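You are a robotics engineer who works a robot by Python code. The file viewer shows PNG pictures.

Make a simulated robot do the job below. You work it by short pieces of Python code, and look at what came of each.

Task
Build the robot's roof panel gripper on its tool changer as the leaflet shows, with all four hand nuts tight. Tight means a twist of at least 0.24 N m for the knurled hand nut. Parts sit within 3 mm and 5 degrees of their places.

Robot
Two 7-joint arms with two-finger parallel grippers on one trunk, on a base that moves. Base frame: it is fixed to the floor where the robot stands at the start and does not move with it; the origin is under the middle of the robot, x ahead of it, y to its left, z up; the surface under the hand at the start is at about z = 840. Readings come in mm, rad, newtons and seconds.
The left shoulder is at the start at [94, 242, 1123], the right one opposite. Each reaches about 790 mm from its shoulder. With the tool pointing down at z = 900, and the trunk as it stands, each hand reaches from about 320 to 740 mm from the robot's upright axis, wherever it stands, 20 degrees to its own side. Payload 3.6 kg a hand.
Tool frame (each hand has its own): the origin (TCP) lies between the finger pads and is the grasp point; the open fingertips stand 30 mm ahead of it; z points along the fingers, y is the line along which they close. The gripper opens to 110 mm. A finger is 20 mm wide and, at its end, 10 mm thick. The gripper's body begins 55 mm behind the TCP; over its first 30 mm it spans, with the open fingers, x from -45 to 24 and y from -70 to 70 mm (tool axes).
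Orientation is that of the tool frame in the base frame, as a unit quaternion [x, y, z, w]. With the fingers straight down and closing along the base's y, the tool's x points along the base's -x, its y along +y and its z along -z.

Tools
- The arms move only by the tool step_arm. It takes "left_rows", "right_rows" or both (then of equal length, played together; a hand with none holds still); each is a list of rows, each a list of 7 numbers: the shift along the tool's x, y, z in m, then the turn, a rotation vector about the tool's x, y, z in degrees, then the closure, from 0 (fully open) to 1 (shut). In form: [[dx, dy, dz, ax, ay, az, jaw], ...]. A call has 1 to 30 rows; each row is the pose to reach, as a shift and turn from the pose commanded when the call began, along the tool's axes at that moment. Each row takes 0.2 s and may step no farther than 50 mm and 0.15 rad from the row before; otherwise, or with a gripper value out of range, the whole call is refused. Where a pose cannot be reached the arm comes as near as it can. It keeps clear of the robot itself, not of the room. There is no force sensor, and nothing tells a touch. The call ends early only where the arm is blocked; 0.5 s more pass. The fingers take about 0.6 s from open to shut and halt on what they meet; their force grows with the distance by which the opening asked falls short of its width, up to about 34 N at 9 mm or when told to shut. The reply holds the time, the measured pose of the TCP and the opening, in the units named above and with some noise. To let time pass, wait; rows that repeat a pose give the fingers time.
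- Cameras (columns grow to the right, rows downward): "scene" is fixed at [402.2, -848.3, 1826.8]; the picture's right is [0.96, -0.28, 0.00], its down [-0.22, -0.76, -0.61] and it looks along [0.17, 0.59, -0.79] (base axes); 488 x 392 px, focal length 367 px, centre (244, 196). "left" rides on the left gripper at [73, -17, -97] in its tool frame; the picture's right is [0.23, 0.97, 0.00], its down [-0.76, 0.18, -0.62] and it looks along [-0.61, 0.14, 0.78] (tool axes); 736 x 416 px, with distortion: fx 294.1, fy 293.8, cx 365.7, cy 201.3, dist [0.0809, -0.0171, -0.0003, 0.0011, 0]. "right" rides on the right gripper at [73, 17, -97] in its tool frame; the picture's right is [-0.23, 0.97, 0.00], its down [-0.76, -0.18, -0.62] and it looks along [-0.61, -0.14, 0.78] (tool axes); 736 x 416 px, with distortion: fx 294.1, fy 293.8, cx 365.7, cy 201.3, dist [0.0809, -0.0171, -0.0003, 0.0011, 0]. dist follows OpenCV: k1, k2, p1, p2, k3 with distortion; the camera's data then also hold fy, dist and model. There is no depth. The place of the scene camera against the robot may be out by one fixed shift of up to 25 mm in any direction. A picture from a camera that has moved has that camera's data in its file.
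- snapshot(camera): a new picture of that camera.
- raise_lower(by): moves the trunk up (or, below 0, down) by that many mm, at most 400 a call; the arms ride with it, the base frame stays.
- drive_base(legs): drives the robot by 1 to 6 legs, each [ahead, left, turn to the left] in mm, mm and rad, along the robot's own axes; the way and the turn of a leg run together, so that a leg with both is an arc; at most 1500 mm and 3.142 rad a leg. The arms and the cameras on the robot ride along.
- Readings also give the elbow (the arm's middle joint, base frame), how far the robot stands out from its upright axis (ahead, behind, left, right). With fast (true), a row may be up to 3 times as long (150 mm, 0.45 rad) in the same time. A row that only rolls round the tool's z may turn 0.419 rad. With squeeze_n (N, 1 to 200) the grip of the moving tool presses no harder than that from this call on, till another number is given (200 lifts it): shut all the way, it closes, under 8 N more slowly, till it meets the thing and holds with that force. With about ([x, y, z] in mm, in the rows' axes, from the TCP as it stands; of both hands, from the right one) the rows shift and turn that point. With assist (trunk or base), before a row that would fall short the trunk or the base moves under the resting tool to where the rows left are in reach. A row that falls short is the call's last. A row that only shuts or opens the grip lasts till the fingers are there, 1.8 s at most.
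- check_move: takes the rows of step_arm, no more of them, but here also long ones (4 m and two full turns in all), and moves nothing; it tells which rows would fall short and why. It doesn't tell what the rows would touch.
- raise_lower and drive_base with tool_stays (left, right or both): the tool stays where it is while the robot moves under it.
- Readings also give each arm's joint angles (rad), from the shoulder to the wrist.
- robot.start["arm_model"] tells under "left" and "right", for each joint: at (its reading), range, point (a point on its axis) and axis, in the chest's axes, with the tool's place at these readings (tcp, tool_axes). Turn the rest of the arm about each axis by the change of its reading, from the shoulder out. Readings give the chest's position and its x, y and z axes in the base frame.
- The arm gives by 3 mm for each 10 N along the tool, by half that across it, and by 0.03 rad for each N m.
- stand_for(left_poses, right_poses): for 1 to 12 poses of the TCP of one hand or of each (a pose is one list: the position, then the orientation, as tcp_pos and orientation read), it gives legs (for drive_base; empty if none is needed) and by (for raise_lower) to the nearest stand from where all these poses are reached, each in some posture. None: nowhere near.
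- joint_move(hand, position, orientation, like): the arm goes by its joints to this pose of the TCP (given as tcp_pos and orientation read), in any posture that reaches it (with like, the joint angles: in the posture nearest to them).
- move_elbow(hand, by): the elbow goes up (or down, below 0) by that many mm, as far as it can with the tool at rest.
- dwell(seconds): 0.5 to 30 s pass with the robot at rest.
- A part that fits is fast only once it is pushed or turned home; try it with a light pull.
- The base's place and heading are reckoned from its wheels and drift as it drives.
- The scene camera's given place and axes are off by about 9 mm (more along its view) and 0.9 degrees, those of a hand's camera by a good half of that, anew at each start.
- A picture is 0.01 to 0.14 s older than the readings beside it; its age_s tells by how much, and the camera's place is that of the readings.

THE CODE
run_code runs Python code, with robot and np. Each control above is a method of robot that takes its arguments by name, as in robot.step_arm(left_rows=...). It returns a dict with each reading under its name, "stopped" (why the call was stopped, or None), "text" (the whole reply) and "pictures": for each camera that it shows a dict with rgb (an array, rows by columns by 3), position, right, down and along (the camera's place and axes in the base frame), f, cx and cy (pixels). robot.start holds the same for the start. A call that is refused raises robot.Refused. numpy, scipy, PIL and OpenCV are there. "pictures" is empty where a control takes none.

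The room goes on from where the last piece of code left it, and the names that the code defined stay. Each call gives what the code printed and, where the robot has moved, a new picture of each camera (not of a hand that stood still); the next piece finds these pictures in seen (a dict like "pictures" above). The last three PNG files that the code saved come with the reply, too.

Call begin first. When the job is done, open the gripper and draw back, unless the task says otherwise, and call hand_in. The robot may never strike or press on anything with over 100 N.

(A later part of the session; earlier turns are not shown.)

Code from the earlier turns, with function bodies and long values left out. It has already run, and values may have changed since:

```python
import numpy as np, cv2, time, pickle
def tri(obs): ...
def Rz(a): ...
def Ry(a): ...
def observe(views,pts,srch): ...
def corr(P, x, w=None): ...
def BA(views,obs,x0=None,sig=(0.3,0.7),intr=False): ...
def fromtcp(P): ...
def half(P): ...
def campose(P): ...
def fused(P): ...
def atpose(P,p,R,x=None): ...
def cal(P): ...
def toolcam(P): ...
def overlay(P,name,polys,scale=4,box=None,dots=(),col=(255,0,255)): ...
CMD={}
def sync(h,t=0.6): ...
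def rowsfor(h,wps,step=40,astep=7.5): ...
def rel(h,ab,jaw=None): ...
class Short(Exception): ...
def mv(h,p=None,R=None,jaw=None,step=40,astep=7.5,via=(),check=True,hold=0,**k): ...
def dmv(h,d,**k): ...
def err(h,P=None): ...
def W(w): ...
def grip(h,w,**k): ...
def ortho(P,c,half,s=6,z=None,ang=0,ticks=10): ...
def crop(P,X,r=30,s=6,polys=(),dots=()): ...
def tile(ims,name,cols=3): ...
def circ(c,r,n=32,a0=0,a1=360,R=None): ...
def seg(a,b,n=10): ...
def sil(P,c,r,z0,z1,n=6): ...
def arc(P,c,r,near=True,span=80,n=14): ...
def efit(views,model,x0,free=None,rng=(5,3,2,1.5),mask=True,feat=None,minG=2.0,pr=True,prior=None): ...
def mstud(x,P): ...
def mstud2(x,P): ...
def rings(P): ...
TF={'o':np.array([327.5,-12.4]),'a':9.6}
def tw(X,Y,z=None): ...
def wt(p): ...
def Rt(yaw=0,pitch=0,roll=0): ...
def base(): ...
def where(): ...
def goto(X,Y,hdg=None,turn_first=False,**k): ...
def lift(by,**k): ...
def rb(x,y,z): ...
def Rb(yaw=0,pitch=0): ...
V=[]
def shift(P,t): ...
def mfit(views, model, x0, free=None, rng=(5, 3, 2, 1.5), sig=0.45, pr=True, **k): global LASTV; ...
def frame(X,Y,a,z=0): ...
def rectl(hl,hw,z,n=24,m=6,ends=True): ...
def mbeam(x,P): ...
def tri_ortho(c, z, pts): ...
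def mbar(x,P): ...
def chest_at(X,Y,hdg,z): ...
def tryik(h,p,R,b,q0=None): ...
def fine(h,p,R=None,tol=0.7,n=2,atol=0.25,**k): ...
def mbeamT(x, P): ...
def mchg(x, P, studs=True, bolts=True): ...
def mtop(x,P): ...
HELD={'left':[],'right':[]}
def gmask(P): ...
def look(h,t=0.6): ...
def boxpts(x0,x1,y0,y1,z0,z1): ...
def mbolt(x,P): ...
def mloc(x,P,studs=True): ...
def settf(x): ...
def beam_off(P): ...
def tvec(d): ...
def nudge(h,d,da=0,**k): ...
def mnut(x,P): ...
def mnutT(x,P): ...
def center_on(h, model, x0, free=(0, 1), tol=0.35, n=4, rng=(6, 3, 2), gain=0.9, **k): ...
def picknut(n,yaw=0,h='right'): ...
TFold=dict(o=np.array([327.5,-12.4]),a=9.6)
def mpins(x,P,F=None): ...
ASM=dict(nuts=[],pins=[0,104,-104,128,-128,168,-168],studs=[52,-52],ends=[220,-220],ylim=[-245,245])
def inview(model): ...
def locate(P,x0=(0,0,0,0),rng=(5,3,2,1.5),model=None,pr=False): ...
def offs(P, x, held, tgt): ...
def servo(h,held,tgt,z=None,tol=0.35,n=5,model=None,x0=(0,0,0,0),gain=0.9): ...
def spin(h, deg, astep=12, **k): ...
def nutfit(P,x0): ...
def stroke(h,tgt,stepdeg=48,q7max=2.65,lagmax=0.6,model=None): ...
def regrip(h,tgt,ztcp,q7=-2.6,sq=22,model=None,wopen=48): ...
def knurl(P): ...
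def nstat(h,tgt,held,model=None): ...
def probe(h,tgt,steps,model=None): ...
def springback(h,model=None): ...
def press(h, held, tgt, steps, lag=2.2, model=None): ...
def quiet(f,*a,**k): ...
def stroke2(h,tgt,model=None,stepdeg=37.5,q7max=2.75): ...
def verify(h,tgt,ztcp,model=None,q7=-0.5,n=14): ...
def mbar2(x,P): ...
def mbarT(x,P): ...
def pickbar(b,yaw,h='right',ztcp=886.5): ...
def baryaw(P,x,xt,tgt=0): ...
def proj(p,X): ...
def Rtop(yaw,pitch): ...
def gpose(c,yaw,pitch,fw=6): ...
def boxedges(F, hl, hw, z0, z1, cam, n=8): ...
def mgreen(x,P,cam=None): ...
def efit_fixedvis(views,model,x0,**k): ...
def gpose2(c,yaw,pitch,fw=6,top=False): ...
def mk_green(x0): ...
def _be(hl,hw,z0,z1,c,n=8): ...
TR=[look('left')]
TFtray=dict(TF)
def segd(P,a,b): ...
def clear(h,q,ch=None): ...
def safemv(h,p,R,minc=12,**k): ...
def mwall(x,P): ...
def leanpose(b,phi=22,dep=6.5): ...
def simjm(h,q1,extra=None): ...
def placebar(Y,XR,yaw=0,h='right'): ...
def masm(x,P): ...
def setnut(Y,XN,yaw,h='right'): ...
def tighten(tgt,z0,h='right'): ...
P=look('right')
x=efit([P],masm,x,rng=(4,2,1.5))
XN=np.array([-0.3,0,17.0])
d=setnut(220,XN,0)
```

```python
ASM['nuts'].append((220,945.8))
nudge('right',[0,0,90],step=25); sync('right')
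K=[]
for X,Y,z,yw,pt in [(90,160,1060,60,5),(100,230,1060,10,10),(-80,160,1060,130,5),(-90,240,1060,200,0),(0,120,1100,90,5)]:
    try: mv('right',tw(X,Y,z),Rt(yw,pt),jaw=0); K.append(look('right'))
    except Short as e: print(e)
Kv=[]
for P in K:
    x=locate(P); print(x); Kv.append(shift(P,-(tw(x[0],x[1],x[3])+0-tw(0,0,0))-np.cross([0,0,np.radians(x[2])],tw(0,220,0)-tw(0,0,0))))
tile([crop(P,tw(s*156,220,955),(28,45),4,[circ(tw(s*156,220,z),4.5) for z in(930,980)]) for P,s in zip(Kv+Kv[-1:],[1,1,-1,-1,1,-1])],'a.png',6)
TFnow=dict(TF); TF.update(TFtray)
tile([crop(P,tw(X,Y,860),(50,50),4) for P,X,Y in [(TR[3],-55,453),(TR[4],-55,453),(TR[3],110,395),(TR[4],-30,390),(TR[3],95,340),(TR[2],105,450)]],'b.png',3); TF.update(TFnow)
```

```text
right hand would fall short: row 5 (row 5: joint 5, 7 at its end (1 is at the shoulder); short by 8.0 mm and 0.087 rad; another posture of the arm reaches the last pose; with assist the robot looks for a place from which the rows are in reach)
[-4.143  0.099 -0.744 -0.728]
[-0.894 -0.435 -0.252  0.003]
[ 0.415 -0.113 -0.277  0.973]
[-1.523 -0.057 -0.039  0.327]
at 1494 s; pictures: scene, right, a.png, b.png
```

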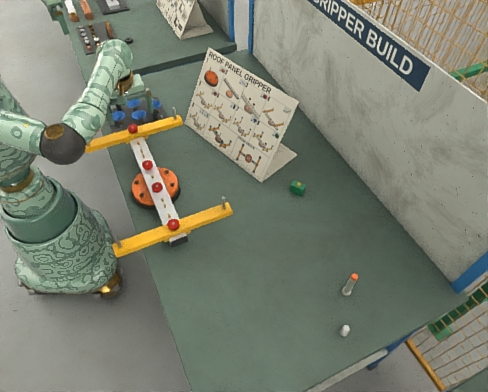

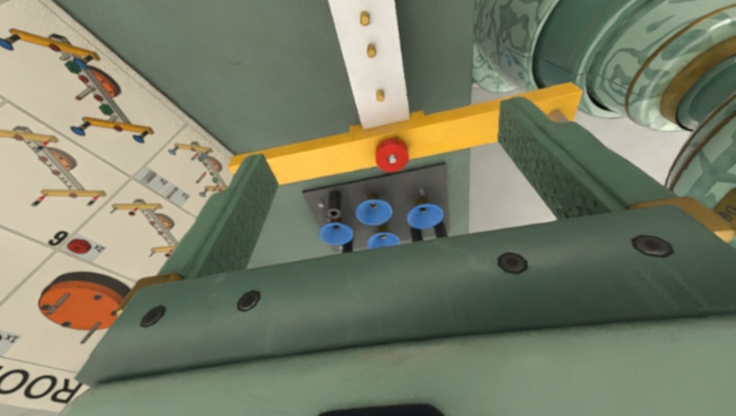

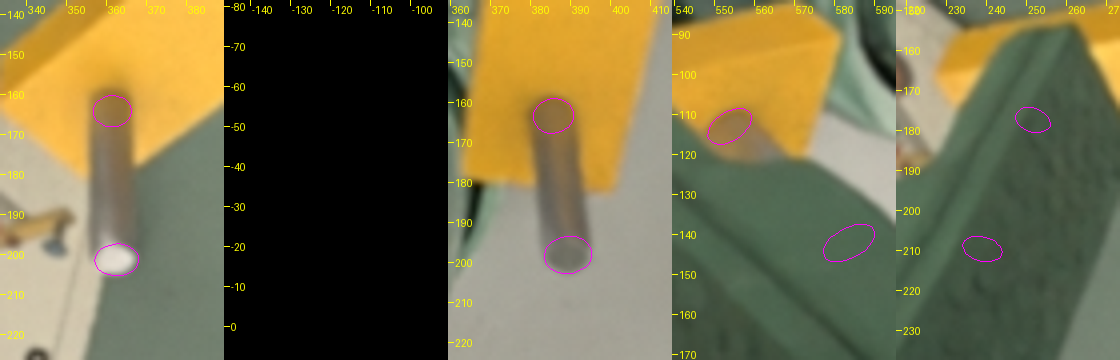

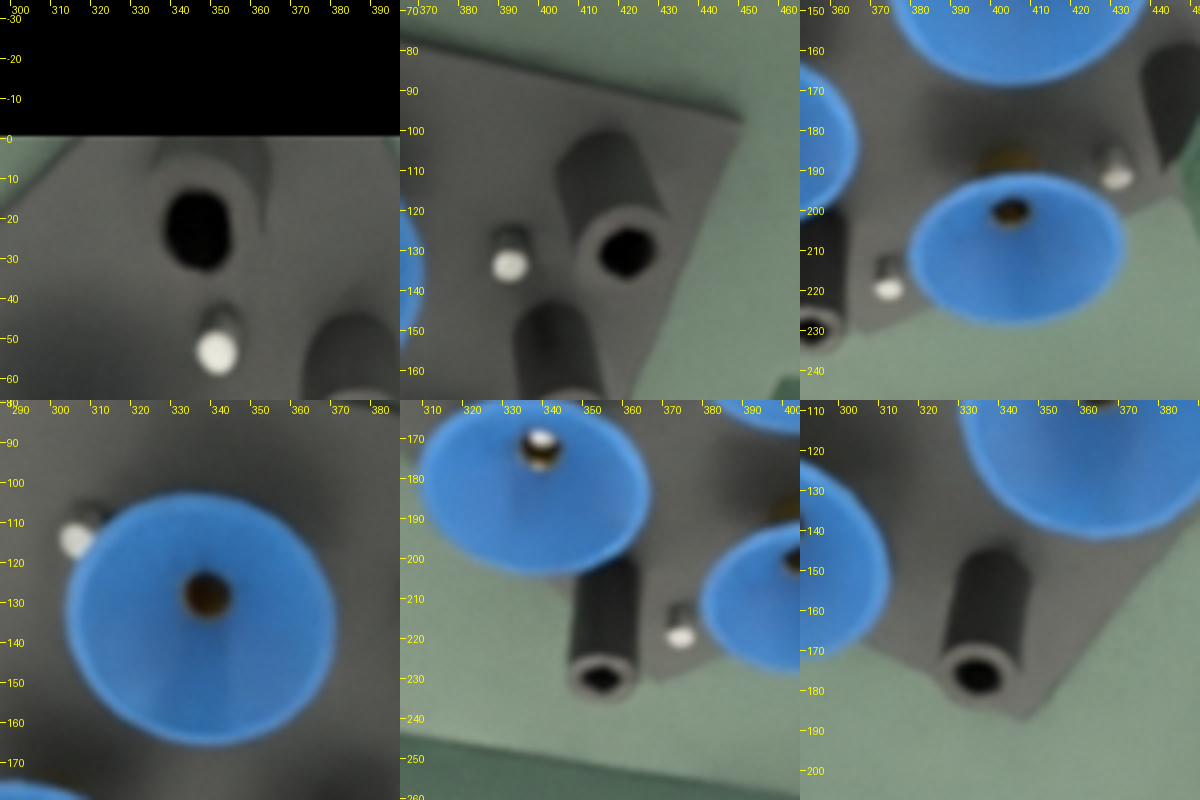

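```python
# crossbar pins, from the views of the first bar on the table and of the far bar
def mk_pin(F):
    def m(x,P):
        o=[]
        for s in(1,-1):
            c=F([s*x[0],0,0]); o+=[F(circ([s*x[0],0,x[1]],x[2],14))]+sil(P,c,x[3],c[2]+6,c[2]+x[1]-4,10)
        return o
    return m
print(efit(Kv,mk_pin(frame(0,220,0,930)),[156,50,3.8,4.6],rng=(3,2,1.5)))
TF.update(TFold); Fb=frame(*mfit(V,mbar,[604.5,-462,87.5,871.8,175,18.1,4.2],free=[0,1,2],pr=False)[:3],871.8); print(efit(LASTV,mk_pin(Fb),[156,50,3.8,4.6],rng=(3,2,1.5)))
TF.update(TFtray)
def mcup(x,P): return [circ(tw(x[0],x[1],x[2]),x[3],48),circ(tw(x[0],x[1],x[4]),x[5],16)]
def mslv(x,P):
    c=tw(x[0],x[1],x[2]); return [circ(c,x[3],24),circ(c,x[4],16)]+sil(P,c,x[3],x[2]-34,x[2]-3,8)
def tri_o(pts): return wt(tri([(TR[i],*proj(TR[i],tw(40+150-py/2,440+160-px/2,844))[0]) for i,px,py in pts])[0])
cups0=[tri_o([(1,416,98),(2,1046-640,101),(3,441,692-600)]),tri_o([(1,317,255),(2,944-640,263),(3,339,854-600),(4,947-640,838-600)]),tri_o([(1,491,256),(2,1123-640,264),(3,518,854-600),(4,1125-640,838-600)]),tri_o([(1,425,423),(3,450,1027-600),(4,1058-640,1010-600)])]
slv0=[tri_o([(1,293,91),(2,917-640,96)]),tri_o([(1,548,115),(2,1180-640,122),(3,587,708-600)]),tri_o([(1,276,377),(2,899-640,391),(3,302,980-600),(4,901-640,958-600)]),tri_o([(1,280,472),(3,306,1080-600),(4,905-640,1056-600)])]
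print(np.array(cups0),np.array(slv0))
CUP=[mfit(TR[1:],mcup,[*c,26,c[2]-16,5],rng=(4,3,2,1.5)) for c in cups0]
SLV=[efit(LASTV,mslv,[*c,9,5],rng=(3,2,1.5)) for c in slv0]
tile([overlay(P,None,sum([mcup(c,P) for c in CUP]+[mslv(c,P) for c in SLV],[]),2.5,(220,0,520,260)) for P in LASTV[2:]],'a.png',2)
TF.update(TFnow)
```

```text
fit [156.67  49.45   3.94   4.94] n 105 / 272 mad 0.42 px
[156.669  49.454   3.939   4.938]
fit [154.89  52.04   4.03   5.05] n 200 / 272 mad 0.46 px
[154.886  52.045   4.03    5.045]
[[114.172 394.971 877.27 ]
 [ 43.793 439.286 877.061]
 [ 43.603 361.415 876.988]
 [-31.225 390.765 876.549]] [[111.802 449.312 883.779]
 [ 99.037 338.528 886.432]
 [-13.452 456.685 884.643]
 [-55.172 454.954 885.259]]
fit [114.37 394.82 876.76  28.06 860.4    4.83] n 210 / 256 mad 0.14 px
  shifts [-0.1 -0.2 -0.3  0.1 -0.2  0.   0.   0.1  0.1  0.   0.2  0.1]
fit [ 43.71 439.11 876.77  28.12 859.35   5.15] n 256 / 256 mad 0.16 px
  shifts [-0.1 -0.1 -0.3  0.  -0.1  0.1  0.   0.1 -0.   0.   0.1  0.1]
fit [ 43.61 361.14 876.52  28.16 859.08   5.13] n 256 / 256 mad 0.19 px
  shifts [-0.2 -0.1 -0.2  0.  -0.1  0.3 -0.   0.2  0.   0.2  0.  -0.1]
fit [-31.57 390.78 876.78  28.09 859.98   5.06] n 207 / 256 mad 0.11 px
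  shifts [-0.2  0.  -0.1  0.1 -0.   0.   0.  -0.   0.1  0.   0.   0. ]
fit [109.99 448.67 885.7    9.56   5.02] n 123 / 224 mad 0.36 px
fit [ 99.41 338.1  885.61   9.69   4.94] n 155 / 224 mad 0.32 px
fit [-13.96 456.49 885.31   9.82   5.18] n 213 / 224 mad 0.36 px
fit [-55.32 454.86 884.92   9.89   5.24] n 176 / 224 mad 0.51 px
at 1494 s; pictures: a.png
```

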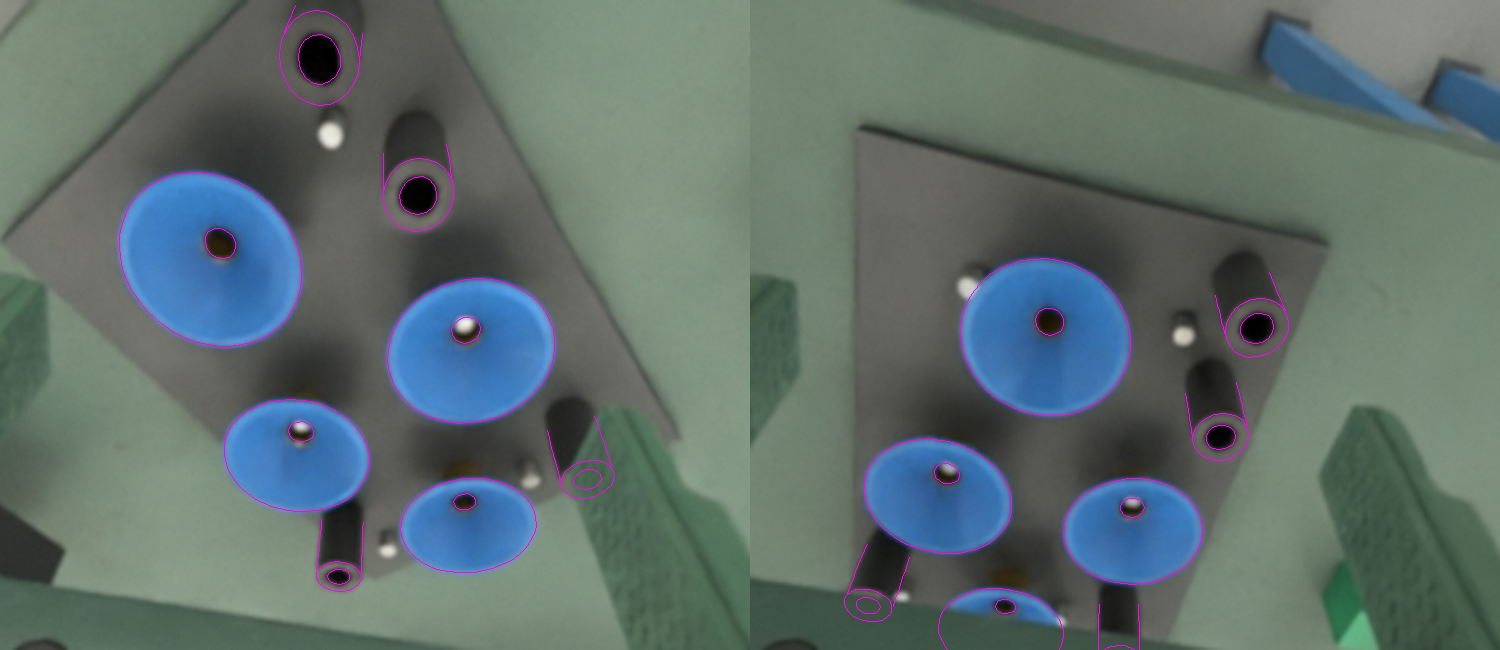

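```python
mv('right',rb(350,-320,1130),Rb(120,0)); 
goto(-440,130,-15)
mv('left',tw(-20,400,1060),Rt(0,0)); P=look('left'); where()
x=locate(P,rng=(16,10,5,3,2),pr=True); x=efit([P],masm,x,rng=(4,2,1.5))
CUPS={i:np.array(c[:2]) for i,c in enumerate(CUP)}; SLVS={i:np.array(c[:2]) for i,c in enumerate(SLV)}
def mtray(x,P):
    R=Rz(x[2])[:2,:2]; c0=np.array([40,400.])
    return [circ(tw(*(c0+x[:2]+R@(c-c0)),876.7),28.1,40) for c in CUPS.values()]
def retray(P,rng=(14,8,4,2)):
    x=efit([P],mtray,[0,0,0],rng=rng,feat=lambda im:im[...,2]-im[...,0],prior=lambda x:x[2]*1.0); R=Rz(x[2])[:2,:2]; c0=np.array([40,400.])
    for D in(CUPS,SLVS):
        for k in D: D[k]=c0+x[:2]+R@(D[k]-c0)
overlay(P,'a.png',masm(x,P)+mtray(np.zeros(3),P),2,(0,0,736,300));
```

```text
base T [-443.2  134. ] hdg -14.8 chest z 1266.6
  left T [ -16.   356.9 1143.8] ypr [-5.1 -0.  -0.1] w 110.0 q [ 1.56  1.3  -1.21  2.22  2.52 -2.26  1.92] elbow T [-143.  607. 1265.]
  right T [-188.3 -272.  1128.8] ypr [104.9  -0.    0. ] w 109.8 q [ 1.69  1.32 -1.4   2.24 -2.18  2.13  1.25] elbow T [-429. -427. 1276.]
base T [-443.2  134. ] hdg -14.8 chest z 1266.6
  left T [ -19.8  400.7 1057.5] ypr [ 0.  -0.4 -0.2] w 110.0 q [ 1.28  1.46 -1.23  2.24  2.13 -1.91  1.65] elbow T [-188.  636. 1249.]
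  right T [-188.3 -272.  1128.8] ypr [104.9  -0.    0. ] w 109.8 q [ 1.69  1.32 -1.4   2.24 -2.18  2.13  1.25] elbow T [-429. -427. 1276.]
fit [-0.83 -1.91 -0.06 -0.71] n 82 / 622 mad 0.34 px
fit [-0.58 -2.32 -0.05 -1.2 ] n 80 / 622 mad 0.33 px
at 1501 s; pictures: scene, right, left, a.png
```

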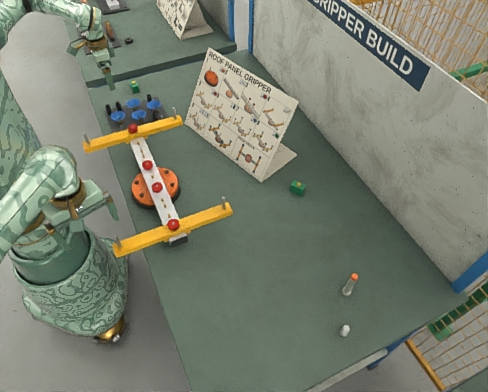

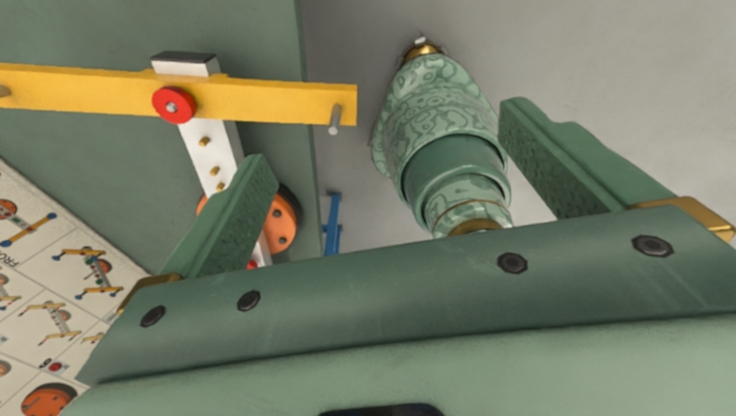

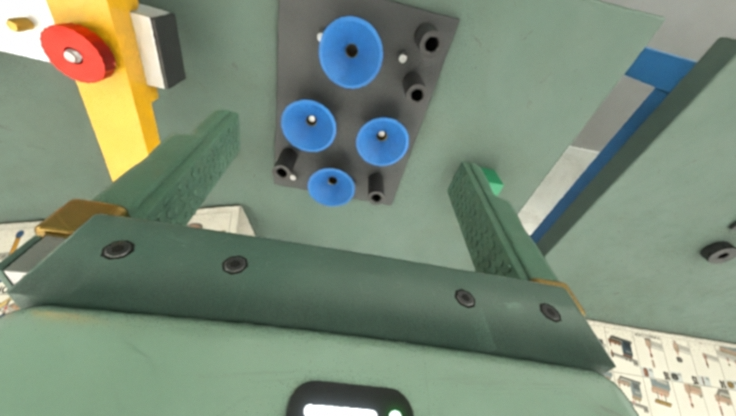

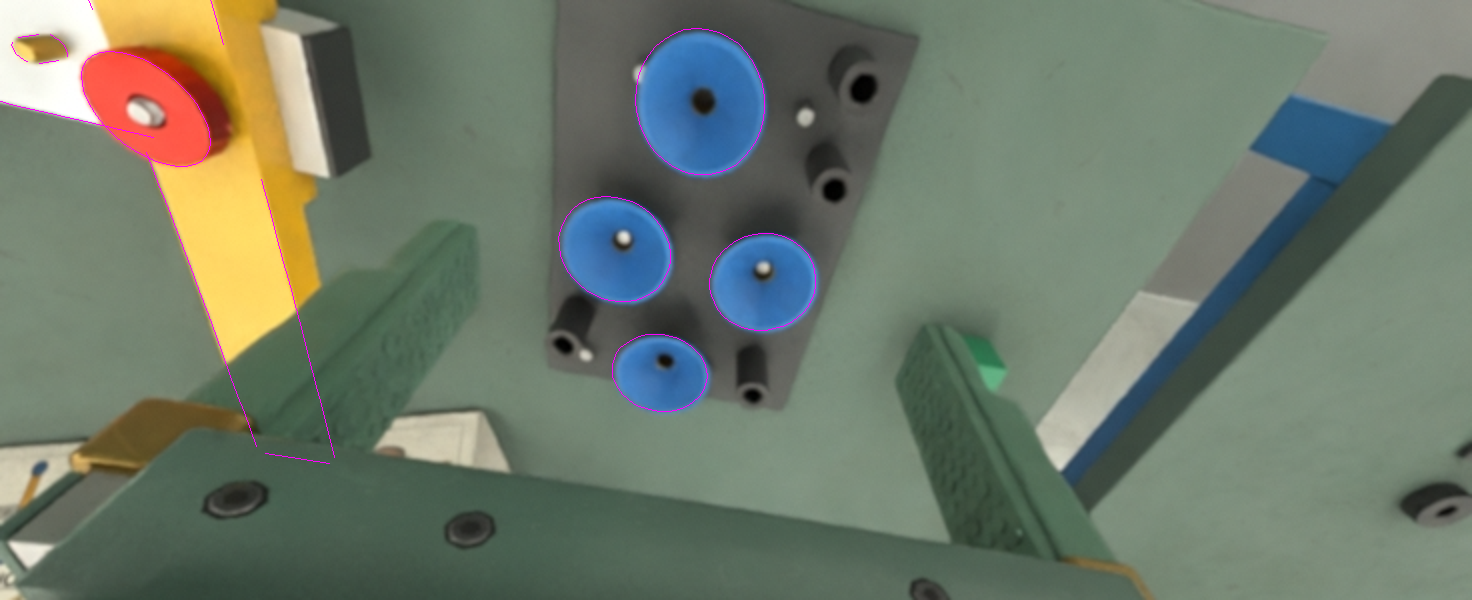

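```python
retray(P)
def fingerclear(c,yaw,w,ztip,skip):
    obs=[(v,28.1,877) for k,v in CUPS.items() if ('c',k)!=skip]+[(v,10,885.5) for k,v in SLVS.items() if ('s',k)!=skip]
    R=Rz(yaw)[:2,:2]; m=1e9
    for v,r,zt in obs:
        t=11 if zt-ztip<17 else 18; d=R.T@(v-c); dx=max(abs(d[0])-10,0); y=abs(d[1]); dy=max(w/2-y,y-w/2-t,0)
        m=min(m,np.hypot(dx,dy)-r)
    return m
for k,c in SLVS.items(): print('s',k,c,[(y,round(fingerclear(c,y,34,861,('s',k)))) for y in range(-45,135,15)])
for k,c in CUPS.items(): print('c',k,c,[(y,round(fingerclear(c,y,68,866,('c',k)))) for y in range(-45,135,15)])
```

```text
fit [0.89 1.46 0.43] n 160 / 160 mad 0.14 px
s 0 [110.519 450.649] [(-45, 4), (-30, -2), (-15, -4), (0, -2), (15, -3), (30, -4), (45, 0), (60, 6), (75, 9), (90, 10), (105, 10), (120, 9)]
s 1 [100.768 340.009] [(-45, 2), (-30, 1), (-15, 3), (0, 1), (15, 2), (30, 5), (45, 3), (60, 4), (75, 4), (90, 3), (105, 5), (120, 6)]
s 2 [-13.486 457.543] [(-45, 8), (-30, 10), (-15, 12), (0, 10), (15, 11), (30, 7), (45, 3), (60, 2), (75, -5), (90, -4), (105, -5), (120, -1)]
s 3 [-54.836 455.603] [(-45, 8), (-30, 15), (-15, 13), (0, 11), (15, 12), (30, 11), (45, 11), (60, 2), (75, -5), (90, -4), (105, -5), (120, -1)]
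c 0 [115.3   396.838] [(-45, 5), (-30, -3), (-15, -3), (0, -8), (15, -9), (30, 3), (45, 9), (60, 10), (75, 9), (90, 7), (105, 4), (120, 5)]
c 1 [ 44.312 440.593] [(-45, 15), (-30, 9), (-15, 4), (0, 5), (15, 4), (30, 8), (45, 9), (60, -2), (75, -2), (90, -1), (105, 5), (120, 8)]
c 2 [ 44.797 362.624] [(-45, 5), (-30, 9), (-15, 4), (0, 5), (15, 4), (30, 8), (45, 4), (60, -2), (75, -2), (90, 3), (105, 4), (120, 5)]
c 3 [-30.605 391.705] [(-45, 15), (-30, 6), (-15, 6), (0, 6), (15, 6), (30, 5), (45, 9), (60, 7), (75, 7), (90, 8), (105, 15), (120, 16)]
at 1501 s; pictures: none, as the robot has not moved
```

```python
def mslvT(x,P):
    # top centre x,y,z and tilt about y, in the tool frame
    R=Ry(x[3]); o=np.array(x[:3]); cam=R.T@(P['position']-o); Pl={'position':cam}
    cs=[circ([0,0,0],9.8,24),circ([0,0,0],5.2,16),arc(Pl,[0,0,40],9.9,True,55,12)]
    return [o+c@R.T for c in cs]
def pickslv(k,yaw,h='left'):
    c=SLVS[k]; mv(h,tw(*c,1050),Rt(yaw),jaw=W(33)); mv(h,tw(*c,945),Rt(yaw),step=25); P=sync(h); P['occ']=[]
    x=efit([P],mslv,[*c,885.3,9.8,5.15],free=[0,1],rng=(8,4,2),minG=1.0)
    P=fine(h,tw(x[0],x[1],922),Rt(yaw),step=15,n=1,tol=1.0); P,x=center_on(h,mslv,x,tol=0.8,n=2,minG=1.0); CMD[h]=P['tool']
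    mv(h,tw(x[0],x[1],890.5),Rt(yaw),step=8)
    P,x=center_on(h,mslv,x,tol=0.6,n=2,minG=1.0)
    print('w',grip(h,0,squeeze_n=200)); z=look(h)['tool'][0][2]-885.3; nudge(h,[0,0,60],step=12); P=look(h); SLVS.pop(k)
    xt=efit([toolcam(P)],mslvT,[0,0,z,0],rng=(4,3,2),minG=1.0,prior=lambda x:np.array([(x[2]-z)/0.4,x[3]/1.5])*0.5); print('z read',z)
    overlay(toolcam(P),'a.png',mslvT(xt,toolcam(P)),5,(290,80,450,230))
    return xt
XS=pickslv(0,95); where()
```

```text
fit [111.46 450.91 885.3    9.8    5.15] n 56 / 56 mad 0.36 px
  off [-0.19 -1.14] part [110.7 450.2 885.3] tcp z 921.2
  off [0.23 0.76] part [111.4 449.9 885.3] tcp z 921.9
  off [0.09 0.6 ] part [111.5 449.5 885.3] tcp z 891.6
  off [ 0.88 -0.45] part [112.2 449.2 885.3] tcp z 890.0
  off [-0.46  0.41] part [111.5 450.1 885.3] tcp z 890.2
w 19.1
fit [-0.29 -0.06  4.88 -0.69] n 38 / 52 mad 0.39 px
z read 4.991267813740933
base T [-443.2  134. ] hdg -14.8 chest z 1265.1
  left T [112.  449.6 951. ] ypr [95.1  0.1 -0.3] w 19.1 q [ 1.19  1.21 -1.35  1.58  1.88 -1.61  2.78] elbow T [-134.  593. 1209.]
  right T [-188.2 -272.  1128.8] ypr [104.9  -0.    0. ] w 109.8 q [ 1.69  1.32 -1.4   2.24 -2.17  2.14  1.25] elbow T [-427. -426. 1271.]
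at 1517 s; pictures: scene, left, a.png
```

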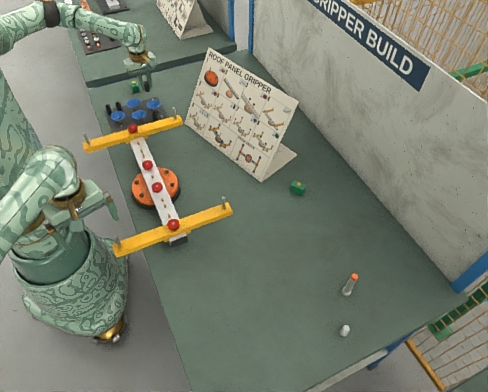

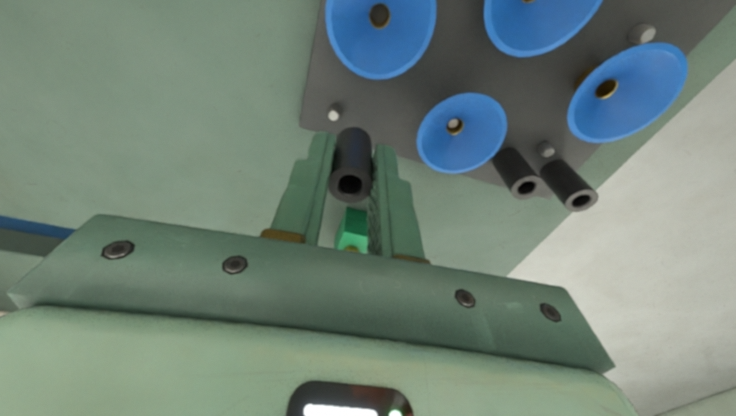

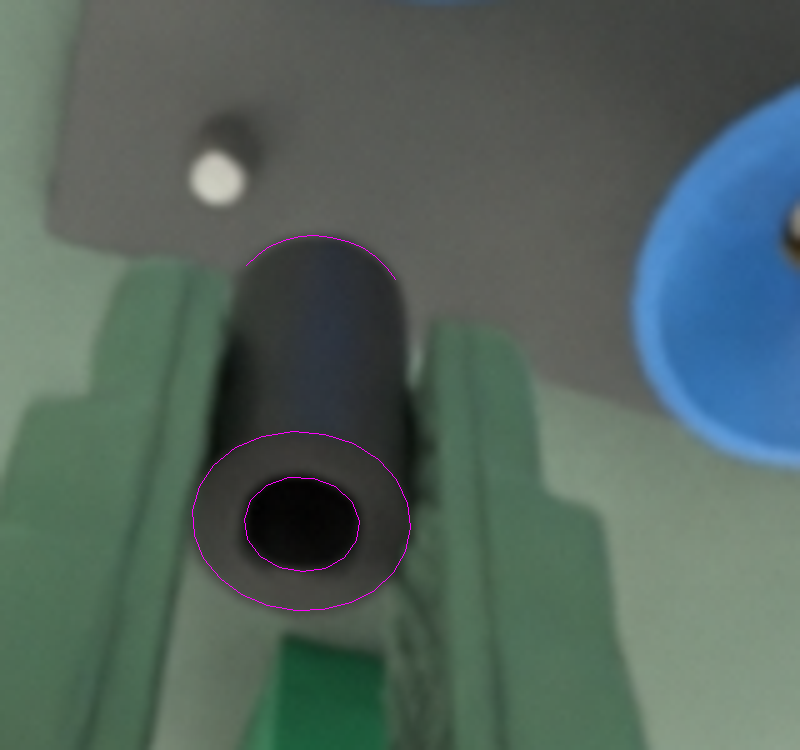

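```python
def mk_pinmodel(sx,Y,sleeve=False):
    def m(x,P):
        F=frame(x[0],x[1],x[2],x[3]); X=sx*155
        o=[F(seg([sx*25,Y+s*18.05,930],[sx*172,Y+s*18.05,930],36)) for s in(1,-1)]+[F(seg([sx*175,Y-15,930],[sx*175,Y+15,930],12))]
        c=F([X,Y,0])
        if sleeve: o+=sil(P,c,9.9,c[2]+933,c[2]+968,16)+[arc(P,F([X,Y,930]),9.9,True,60,10),F(circ([X,Y,970],9.8,24))]
        else: o+=sil(P,c,5.0,c[2]+934,c[2]+978,20)
        o+=[F(circ([X,Y,982],4.0,14)),F(circ([0,Y,945.8],16.8,30))]
        return o
    return m
def mk_cam(x): return x
HELD['left']=[np.vstack([circ([XS[0],0,z],10.5,16) for z in(XS[2],XS[2]+40)])]
mv('left',tw(112,450,1090),Rt(60),step=30); mv('left',tw(155,225,1090),Rt(-90)); where()
M=mk_pinmodel(1,220); P=look('left'); x=locate(P,rng=(12,8,5,3,2),model=M,pr=True); x=locate(P,x,rng=(3,2,1.5),model=M,pr=True)
overlay(P,'a.png',M(x,P),3,(130,0,600,260));
```

```text
base T [-443.2  134. ] hdg -14.8 chest z 1265.7
  left T [ 152.9  224.5 1090.8] ypr [-90.1   0.1   0.2] w 19.1 q [ 1.33  0.57 -0.97  1.39  2.17 -2.47  0.32] elbow T [ -34.  428. 1194.]
  right T [-188.1 -272.1 1128.7] ypr [104.9  -0.    0. ] w 109.8 q [ 1.69  1.32 -1.4   2.24 -2.18  2.13  1.25] elbow T [-428. -426. 1273.]
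fit [-3.27 -1.19 -0.45  0.02] n 168 / 168 mad 0.26 px
fit [-3.23 -1.22 -0.44  0.01] n 167 / 168 mad 0.25 px
at 1524 s; pictures: scene, left, a.png
```

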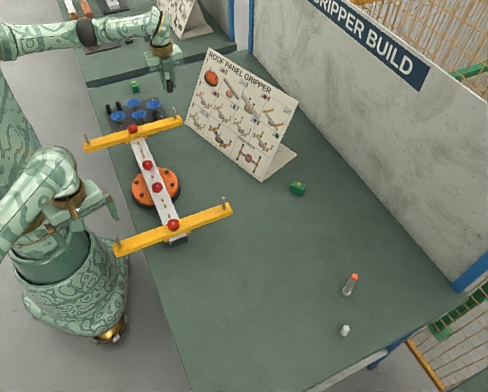

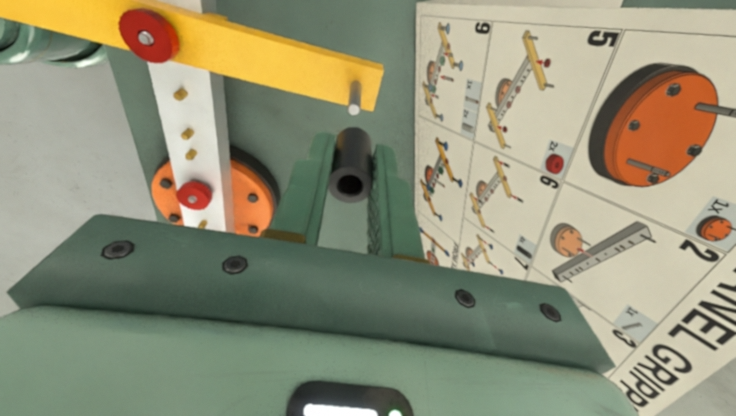

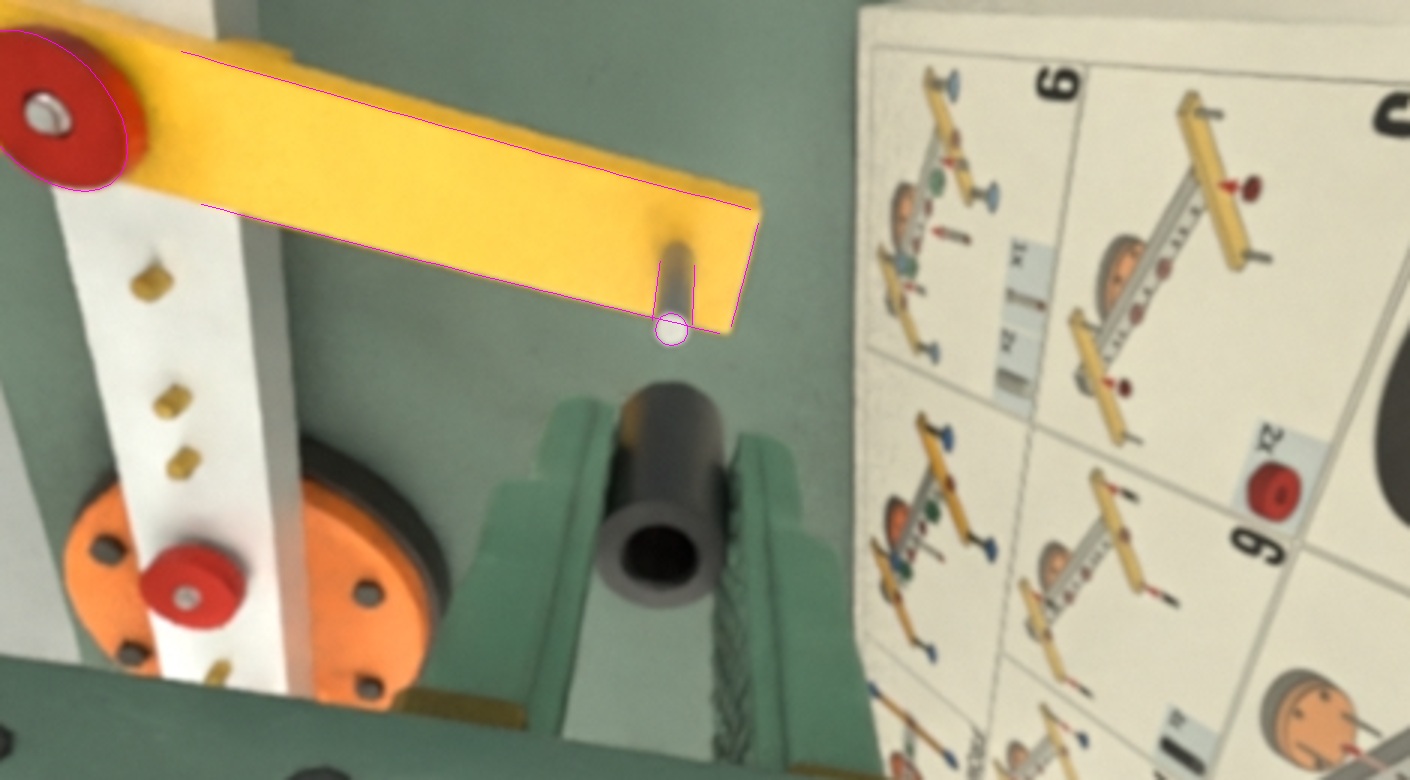

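```python
def placeslv(sx,Y,XS,yaw,h='left'):
    M=mk_pinmodel(sx,Y); tgt=(sx*155,Y); SB=np.array([XS[0]+20*np.sin(np.radians(XS[3])),0,XS[2]+40])
    P=look(h); x=locate(P,rng=(12,8,5,3,2),model=M); x=locate(P,x,rng=(3,2,1.5),model=M,pr=True); settf(x); CMD[h]=P['tool']
    fine(h,tw(*tgt,986+SB[2]),Rt(yaw),step=20,n=1,tol=1.5)
    P,x,d=servo(h,SB,tgt,z=985,tol=0.45,model=M)
    P,d,lag=press(h,SB,tgt,[3,2,2,3,5,6,8,8,8,5,3,2,1.5,1.5,1.5],lag=2.3,model=M)
    return d
d=placeslv(1,220,XS,-90)
```

```text
fit [-3.18 -1.24 -0.43 -0.04] n 168 / 168 mad 0.24 px
TF {'o': array([331.564, -18.479]), 'a': np.float64(7.902064394386187)}
  off [ -0.64   1.34 986.19] asm [-0.41 -1.37 -0.16 -0.12]
  off [  0.25   0.7  984.94] asm [ 0.51 -0.89 -0.11  0.29]
  off [  0.25   0.74 984.93] asm [ 0.53 -0.94 -0.11  0.25]
  off [  0.28  -0.48 985.15] asm [-0.52 -0.77 -0.06 -0.23]
  off [ -0.22   0.47 985.57] asm [ 0.14 -0.79 -0.09 -0.24]
  off [ -0.28   0.35 985.56] asm [ 0.12 -0.75 -0.1  -0.23]
  at [ -0.66   0.67 982.91] behind 0.4 tilt [-0.17  0.04 -0.19] asm [ 0.  -1.6 -0.1  0.2]
  at [ -0.24   0.2  980.38] behind -0.1 tilt [-0.07  0.05 -0.22] asm [-0.5 -0.9 -0.1  0.2]
  at [  0.06  -0.63 977.99] behind -0.4 tilt [-0.15 -0.02 -0.2 ] asm [-0.4 -0.7 -0.1 -0.6]
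  at [ -0.41  -0.21 975.52] behind 0.5 tilt [-0.09 -0.09 -0.2 ] asm [-0.2 -1.3 -0.1  0.6]
  at [  0.34  -0.17 970.86] behind 0.9 tilt [ 0.42 -0.1  -0.1 ] asm [-0.5 -1.  -0.1  0.5]
  at [ -0.41  -0.03 965.15] behind 1.2 tilt [ 0.37 -0.13 -0.08] asm [ 0.2 -1.  -0.1  0.1]
  at [ -0.22  -0.06 957.03] behind 0.5 tilt [ 0.36 -0.09 -0.09] asm [-1.3 -1.   0.  -0.1]
  at [ -0.18  -0.   948.68] behind -0.2 tilt [ 0.39 -0.13 -0.09] asm [-0.2 -1.4 -0.   0.4]
  at [ -0.21   0.11 939.86] behind -0.8 tilt [ 0.39 -0.07 -0.09] asm [-1.3 -0.8 -0.1 -0.2]
  at [ -0.12   0.14 936.72] behind 1.9 tilt [ 0.33 -0.13 -0.14] asm [-1.2 -0.8 -0.   0.2]
  at [ -0.17   0.04 933.11] behind 1.3 tilt [ 0.29 -0.12 -0.08] asm [ 0.1 -0.8 -0.  -0.7]
  at [ -0.01  -0.01 931.8 ] behind 1.9 tilt [ 0.33 -0.12 -0.06] asm [ 0.2 -1.5  0.1  1. ]
  at [  0.03   0.24 929.73] behind 0.1 tilt [ 0.35 -0.17  0.  ] asm [ 0.  -1.3  0.1 -0.7]
  at [  0.05   0.16 929.48] behind 1.4 tilt [ 0.34 -0.17  0.  ] asm [ 0.3 -1.3  0.2 -0.8]
  at [  0.04   0.18 929.46] behind 2.7 tilt [ 0.43 -0.18  0.02] asm [ 0.2 -1.2  0.2 -0.8]
at 1549 s; pictures: scene, left
```

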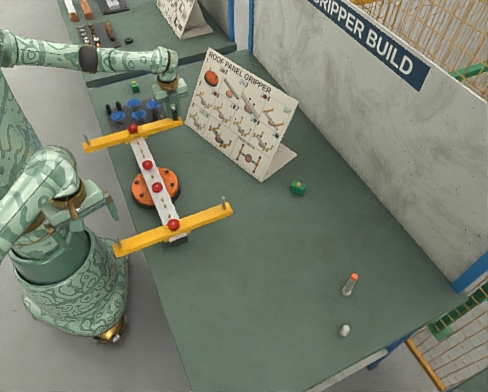

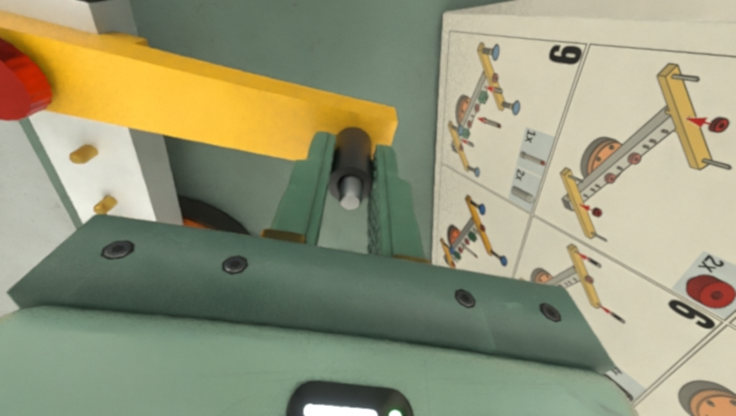

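```python
M=mk_pinmodel(1,220); SB=np.array([XS[0],0,XS[2]+40])
P,d,lag=press('left',SB,(155,220),[-3,-2,-1.5,2,2,2,1.5],lag=99,model=M)
nudge('left',[0,0,2.5]); grip('left',34); HELD['left']=[]; nudge('left',[0,0,70],step=15); P=sync('left')
M=mk_pinmodel(1,220,True); x=locate(P,model=M,pr=True); overlay(P,'a.png',M(x,P),3,(130,0,600,260));
```

```text
at [  0.03   0.36 929.47] behind -3.0 tilt [ 0.45 -0.14  0.03] asm [-0.1 -1.2  0.1 -0.8]
  at [ -0.13   0.27 929.86] behind -1.6 tilt [ 0.45 -0.06  0.03] asm [-0.  -1.1  0.1 -0.5]
  at [  0.2   -0.05 931.17] behind -0.2 tilt [ 0.46 -0.07  0.01] asm [-0.  -1.5  0.1 -0.5]
  at [ -0.14   0.03 930.7 ] behind 1.5 tilt [ 0.45 -0.09 -0.01] asm [ 0.3 -1.5  0.1 -0.4]
  at [  0.04   0.33 929.31] behind 2.1 tilt [ 0.42 -0.09 -0.03] asm [-0.7 -1.   0.1 -0.5]
  at [  0.12   0.31 929.42] behind 4.2 tilt [ 0.33 -0.19 -0.07] asm [ 0.2 -1.3  0.1 -0.8]
  at [  0.03   0.27 929.23] behind 4.0 tilt [ 0.24 -0.24 -0.06] asm [ 0.  -1.1  0.  -0.6]
fit [-1.1  -1.72  0.05 -0.55] n 194 / 194 mad 0.29 px
at 1559 s; pictures: scene, left, a.png
```

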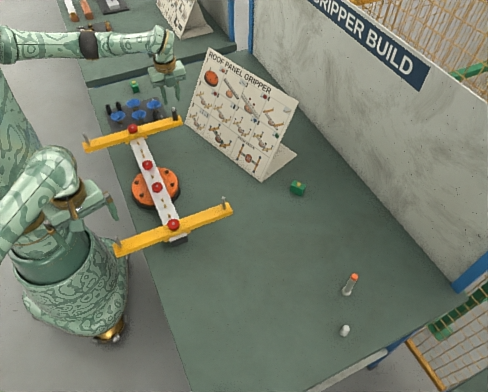

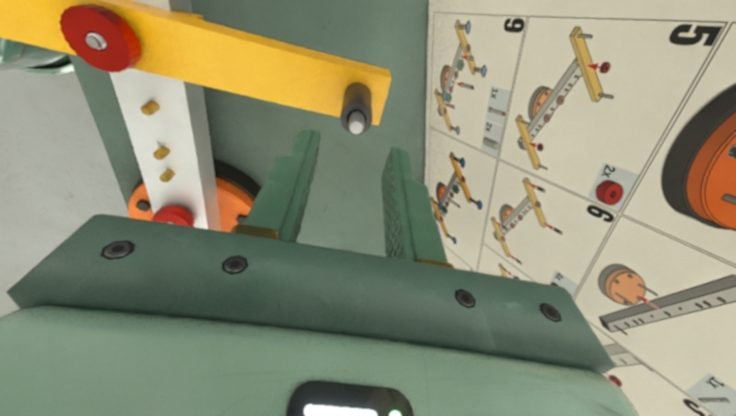

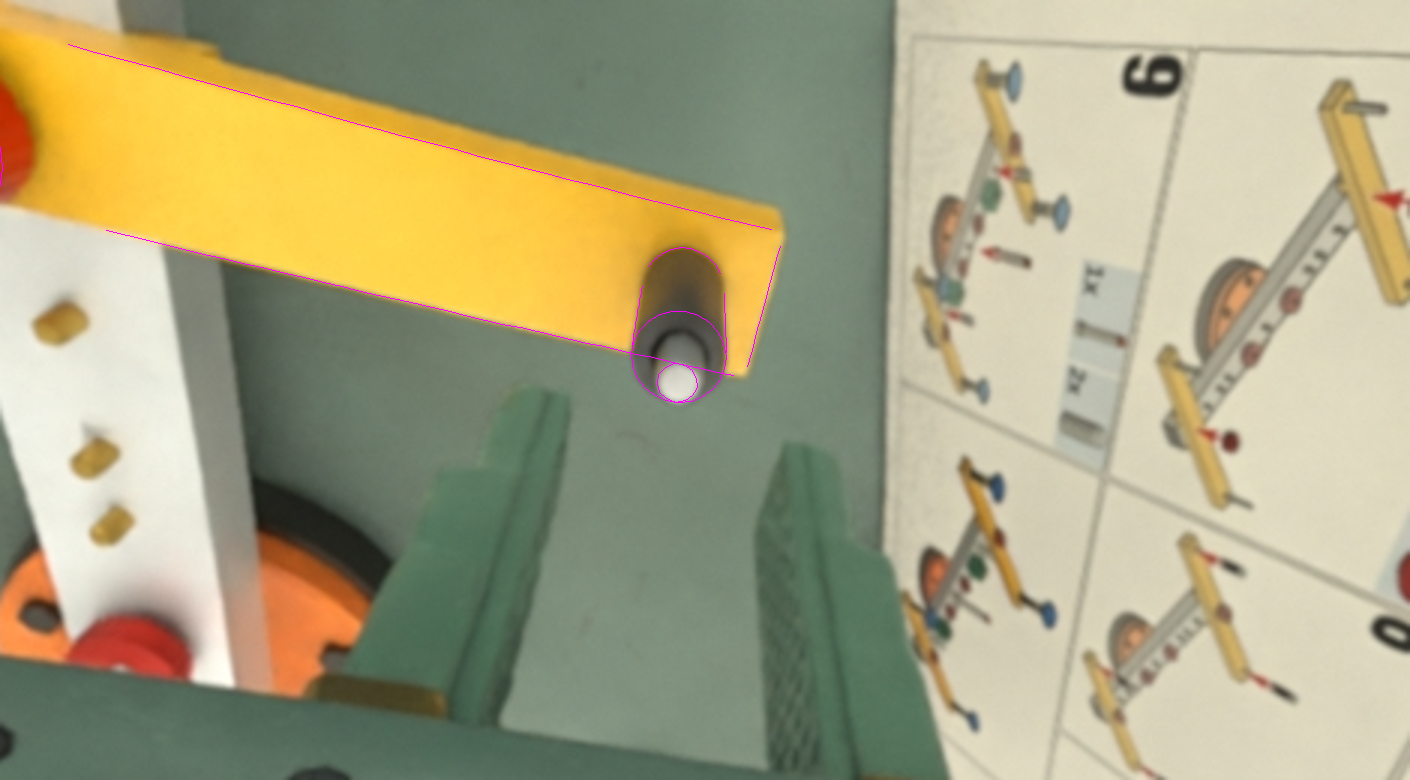

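```python
import inspect,glob
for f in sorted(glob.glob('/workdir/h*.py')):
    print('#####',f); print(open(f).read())
where()
```

```text
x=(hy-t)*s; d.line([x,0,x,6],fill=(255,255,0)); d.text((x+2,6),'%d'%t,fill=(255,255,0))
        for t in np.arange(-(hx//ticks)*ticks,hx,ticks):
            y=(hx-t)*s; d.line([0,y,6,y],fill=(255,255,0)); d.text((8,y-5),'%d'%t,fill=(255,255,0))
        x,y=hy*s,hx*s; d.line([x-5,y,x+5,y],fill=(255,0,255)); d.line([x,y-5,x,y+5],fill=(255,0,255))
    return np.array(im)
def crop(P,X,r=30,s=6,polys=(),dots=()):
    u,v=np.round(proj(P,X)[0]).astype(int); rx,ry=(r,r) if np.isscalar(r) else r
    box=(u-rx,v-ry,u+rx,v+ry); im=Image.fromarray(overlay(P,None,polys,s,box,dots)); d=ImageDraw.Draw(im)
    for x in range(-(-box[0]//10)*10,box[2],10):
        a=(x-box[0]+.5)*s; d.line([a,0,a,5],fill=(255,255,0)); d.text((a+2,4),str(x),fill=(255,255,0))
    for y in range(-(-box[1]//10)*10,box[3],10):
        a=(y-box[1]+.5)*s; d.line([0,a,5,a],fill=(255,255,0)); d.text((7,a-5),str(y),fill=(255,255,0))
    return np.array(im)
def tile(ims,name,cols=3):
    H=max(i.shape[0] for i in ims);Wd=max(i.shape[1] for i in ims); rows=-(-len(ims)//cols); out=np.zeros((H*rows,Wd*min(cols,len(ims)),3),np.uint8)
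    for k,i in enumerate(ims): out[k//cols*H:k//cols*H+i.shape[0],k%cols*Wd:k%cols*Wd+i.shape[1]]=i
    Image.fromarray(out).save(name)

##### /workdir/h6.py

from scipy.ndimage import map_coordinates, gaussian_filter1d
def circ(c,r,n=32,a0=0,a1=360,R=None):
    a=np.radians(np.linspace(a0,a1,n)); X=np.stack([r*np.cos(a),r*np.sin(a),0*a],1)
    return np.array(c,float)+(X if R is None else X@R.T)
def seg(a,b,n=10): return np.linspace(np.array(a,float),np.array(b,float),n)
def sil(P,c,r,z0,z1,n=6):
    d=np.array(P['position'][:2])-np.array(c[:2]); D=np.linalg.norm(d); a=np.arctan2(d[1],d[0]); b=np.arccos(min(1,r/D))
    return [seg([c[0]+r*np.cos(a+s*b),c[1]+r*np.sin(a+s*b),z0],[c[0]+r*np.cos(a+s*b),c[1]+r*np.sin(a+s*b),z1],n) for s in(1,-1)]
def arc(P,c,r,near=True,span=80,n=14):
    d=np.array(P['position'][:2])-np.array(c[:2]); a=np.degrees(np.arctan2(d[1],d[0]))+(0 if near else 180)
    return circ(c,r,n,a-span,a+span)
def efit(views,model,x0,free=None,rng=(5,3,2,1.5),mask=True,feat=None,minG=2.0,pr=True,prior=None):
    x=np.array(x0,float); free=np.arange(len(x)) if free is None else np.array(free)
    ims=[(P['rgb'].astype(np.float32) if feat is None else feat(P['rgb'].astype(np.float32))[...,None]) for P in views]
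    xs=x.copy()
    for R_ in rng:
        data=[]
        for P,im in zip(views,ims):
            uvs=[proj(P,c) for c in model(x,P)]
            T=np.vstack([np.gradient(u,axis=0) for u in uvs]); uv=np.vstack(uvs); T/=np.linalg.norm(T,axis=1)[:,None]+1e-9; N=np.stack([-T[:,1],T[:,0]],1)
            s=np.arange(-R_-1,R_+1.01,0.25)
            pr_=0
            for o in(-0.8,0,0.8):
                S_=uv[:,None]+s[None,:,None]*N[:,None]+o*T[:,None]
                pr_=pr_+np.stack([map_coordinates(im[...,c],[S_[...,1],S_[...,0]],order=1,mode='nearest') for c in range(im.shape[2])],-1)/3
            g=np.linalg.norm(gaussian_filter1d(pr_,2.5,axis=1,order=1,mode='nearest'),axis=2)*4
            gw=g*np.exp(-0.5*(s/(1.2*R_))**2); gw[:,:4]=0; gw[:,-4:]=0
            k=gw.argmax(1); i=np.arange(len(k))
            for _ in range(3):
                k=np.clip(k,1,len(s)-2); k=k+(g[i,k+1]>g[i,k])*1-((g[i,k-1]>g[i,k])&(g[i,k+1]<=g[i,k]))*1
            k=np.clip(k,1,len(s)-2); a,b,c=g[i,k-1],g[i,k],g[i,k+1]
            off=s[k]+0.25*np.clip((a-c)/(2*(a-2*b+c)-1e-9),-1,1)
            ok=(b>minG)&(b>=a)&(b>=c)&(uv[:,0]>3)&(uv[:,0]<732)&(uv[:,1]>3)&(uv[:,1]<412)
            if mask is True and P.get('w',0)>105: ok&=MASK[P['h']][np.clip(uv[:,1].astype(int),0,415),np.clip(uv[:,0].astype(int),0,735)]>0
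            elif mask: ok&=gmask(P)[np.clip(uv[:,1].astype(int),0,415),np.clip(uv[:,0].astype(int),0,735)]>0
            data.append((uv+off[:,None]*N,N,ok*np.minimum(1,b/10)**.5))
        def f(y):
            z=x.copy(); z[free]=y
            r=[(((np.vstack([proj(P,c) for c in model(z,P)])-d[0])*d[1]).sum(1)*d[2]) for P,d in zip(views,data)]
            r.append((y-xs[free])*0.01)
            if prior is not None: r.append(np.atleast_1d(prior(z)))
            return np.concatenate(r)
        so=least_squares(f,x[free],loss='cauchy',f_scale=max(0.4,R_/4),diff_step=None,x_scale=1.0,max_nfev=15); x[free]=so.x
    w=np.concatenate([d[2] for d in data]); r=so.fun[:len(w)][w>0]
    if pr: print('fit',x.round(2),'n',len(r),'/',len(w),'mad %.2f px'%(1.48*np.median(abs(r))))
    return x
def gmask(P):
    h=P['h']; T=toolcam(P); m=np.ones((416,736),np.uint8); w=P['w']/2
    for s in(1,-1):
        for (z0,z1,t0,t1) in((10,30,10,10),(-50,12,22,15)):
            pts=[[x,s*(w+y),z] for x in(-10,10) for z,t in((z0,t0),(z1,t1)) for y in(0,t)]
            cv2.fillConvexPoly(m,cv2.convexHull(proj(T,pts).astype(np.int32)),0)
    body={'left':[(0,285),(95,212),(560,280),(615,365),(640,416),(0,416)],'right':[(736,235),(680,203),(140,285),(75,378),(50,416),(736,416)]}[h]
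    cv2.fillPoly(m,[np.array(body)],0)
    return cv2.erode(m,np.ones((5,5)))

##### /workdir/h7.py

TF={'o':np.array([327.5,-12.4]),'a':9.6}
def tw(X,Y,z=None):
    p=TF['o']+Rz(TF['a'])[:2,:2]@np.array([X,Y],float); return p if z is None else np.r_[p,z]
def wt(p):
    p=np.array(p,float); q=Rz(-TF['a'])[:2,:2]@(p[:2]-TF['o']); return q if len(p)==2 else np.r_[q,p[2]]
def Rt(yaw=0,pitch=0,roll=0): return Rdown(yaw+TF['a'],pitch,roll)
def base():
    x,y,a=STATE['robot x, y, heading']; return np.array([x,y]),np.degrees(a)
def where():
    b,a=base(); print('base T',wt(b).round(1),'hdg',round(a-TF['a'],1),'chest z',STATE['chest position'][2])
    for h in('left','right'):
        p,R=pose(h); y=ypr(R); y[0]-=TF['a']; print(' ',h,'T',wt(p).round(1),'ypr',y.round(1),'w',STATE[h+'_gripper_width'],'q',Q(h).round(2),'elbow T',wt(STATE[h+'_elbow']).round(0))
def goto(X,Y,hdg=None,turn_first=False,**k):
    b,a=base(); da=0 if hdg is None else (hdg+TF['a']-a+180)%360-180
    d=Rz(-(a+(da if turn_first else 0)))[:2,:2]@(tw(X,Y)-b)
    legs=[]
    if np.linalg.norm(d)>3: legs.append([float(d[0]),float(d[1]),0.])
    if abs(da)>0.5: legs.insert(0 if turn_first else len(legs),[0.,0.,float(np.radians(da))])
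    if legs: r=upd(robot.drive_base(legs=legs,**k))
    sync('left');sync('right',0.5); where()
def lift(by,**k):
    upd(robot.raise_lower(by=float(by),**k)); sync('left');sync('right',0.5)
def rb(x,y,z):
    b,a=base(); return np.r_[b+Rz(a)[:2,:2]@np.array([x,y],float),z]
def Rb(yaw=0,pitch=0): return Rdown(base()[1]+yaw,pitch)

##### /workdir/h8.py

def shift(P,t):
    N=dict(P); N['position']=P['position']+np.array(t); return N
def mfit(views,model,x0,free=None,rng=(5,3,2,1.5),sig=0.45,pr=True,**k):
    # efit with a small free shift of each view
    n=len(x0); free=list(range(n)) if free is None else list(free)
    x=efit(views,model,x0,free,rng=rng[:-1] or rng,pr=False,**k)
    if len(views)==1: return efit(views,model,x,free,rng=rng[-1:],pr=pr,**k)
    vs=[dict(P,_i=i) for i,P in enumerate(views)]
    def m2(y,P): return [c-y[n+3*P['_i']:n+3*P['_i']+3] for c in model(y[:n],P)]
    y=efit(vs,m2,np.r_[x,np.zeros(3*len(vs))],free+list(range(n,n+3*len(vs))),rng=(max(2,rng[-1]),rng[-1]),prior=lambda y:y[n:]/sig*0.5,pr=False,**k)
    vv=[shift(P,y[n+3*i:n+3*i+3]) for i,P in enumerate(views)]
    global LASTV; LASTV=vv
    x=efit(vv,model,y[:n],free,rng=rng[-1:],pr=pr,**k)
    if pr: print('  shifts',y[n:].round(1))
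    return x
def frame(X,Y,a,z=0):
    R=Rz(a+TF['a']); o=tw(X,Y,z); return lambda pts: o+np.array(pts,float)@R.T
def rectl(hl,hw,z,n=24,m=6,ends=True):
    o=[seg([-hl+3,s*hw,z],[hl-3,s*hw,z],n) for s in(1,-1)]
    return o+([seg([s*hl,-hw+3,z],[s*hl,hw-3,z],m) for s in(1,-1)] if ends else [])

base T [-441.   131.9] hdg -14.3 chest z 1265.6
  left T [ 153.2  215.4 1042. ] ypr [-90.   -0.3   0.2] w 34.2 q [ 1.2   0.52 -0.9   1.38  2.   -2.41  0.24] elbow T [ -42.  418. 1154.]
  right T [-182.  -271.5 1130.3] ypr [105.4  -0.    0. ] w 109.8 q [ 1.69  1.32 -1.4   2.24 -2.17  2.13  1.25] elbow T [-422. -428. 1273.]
at 1559 s; pictures: none, as the robot has not moved
```

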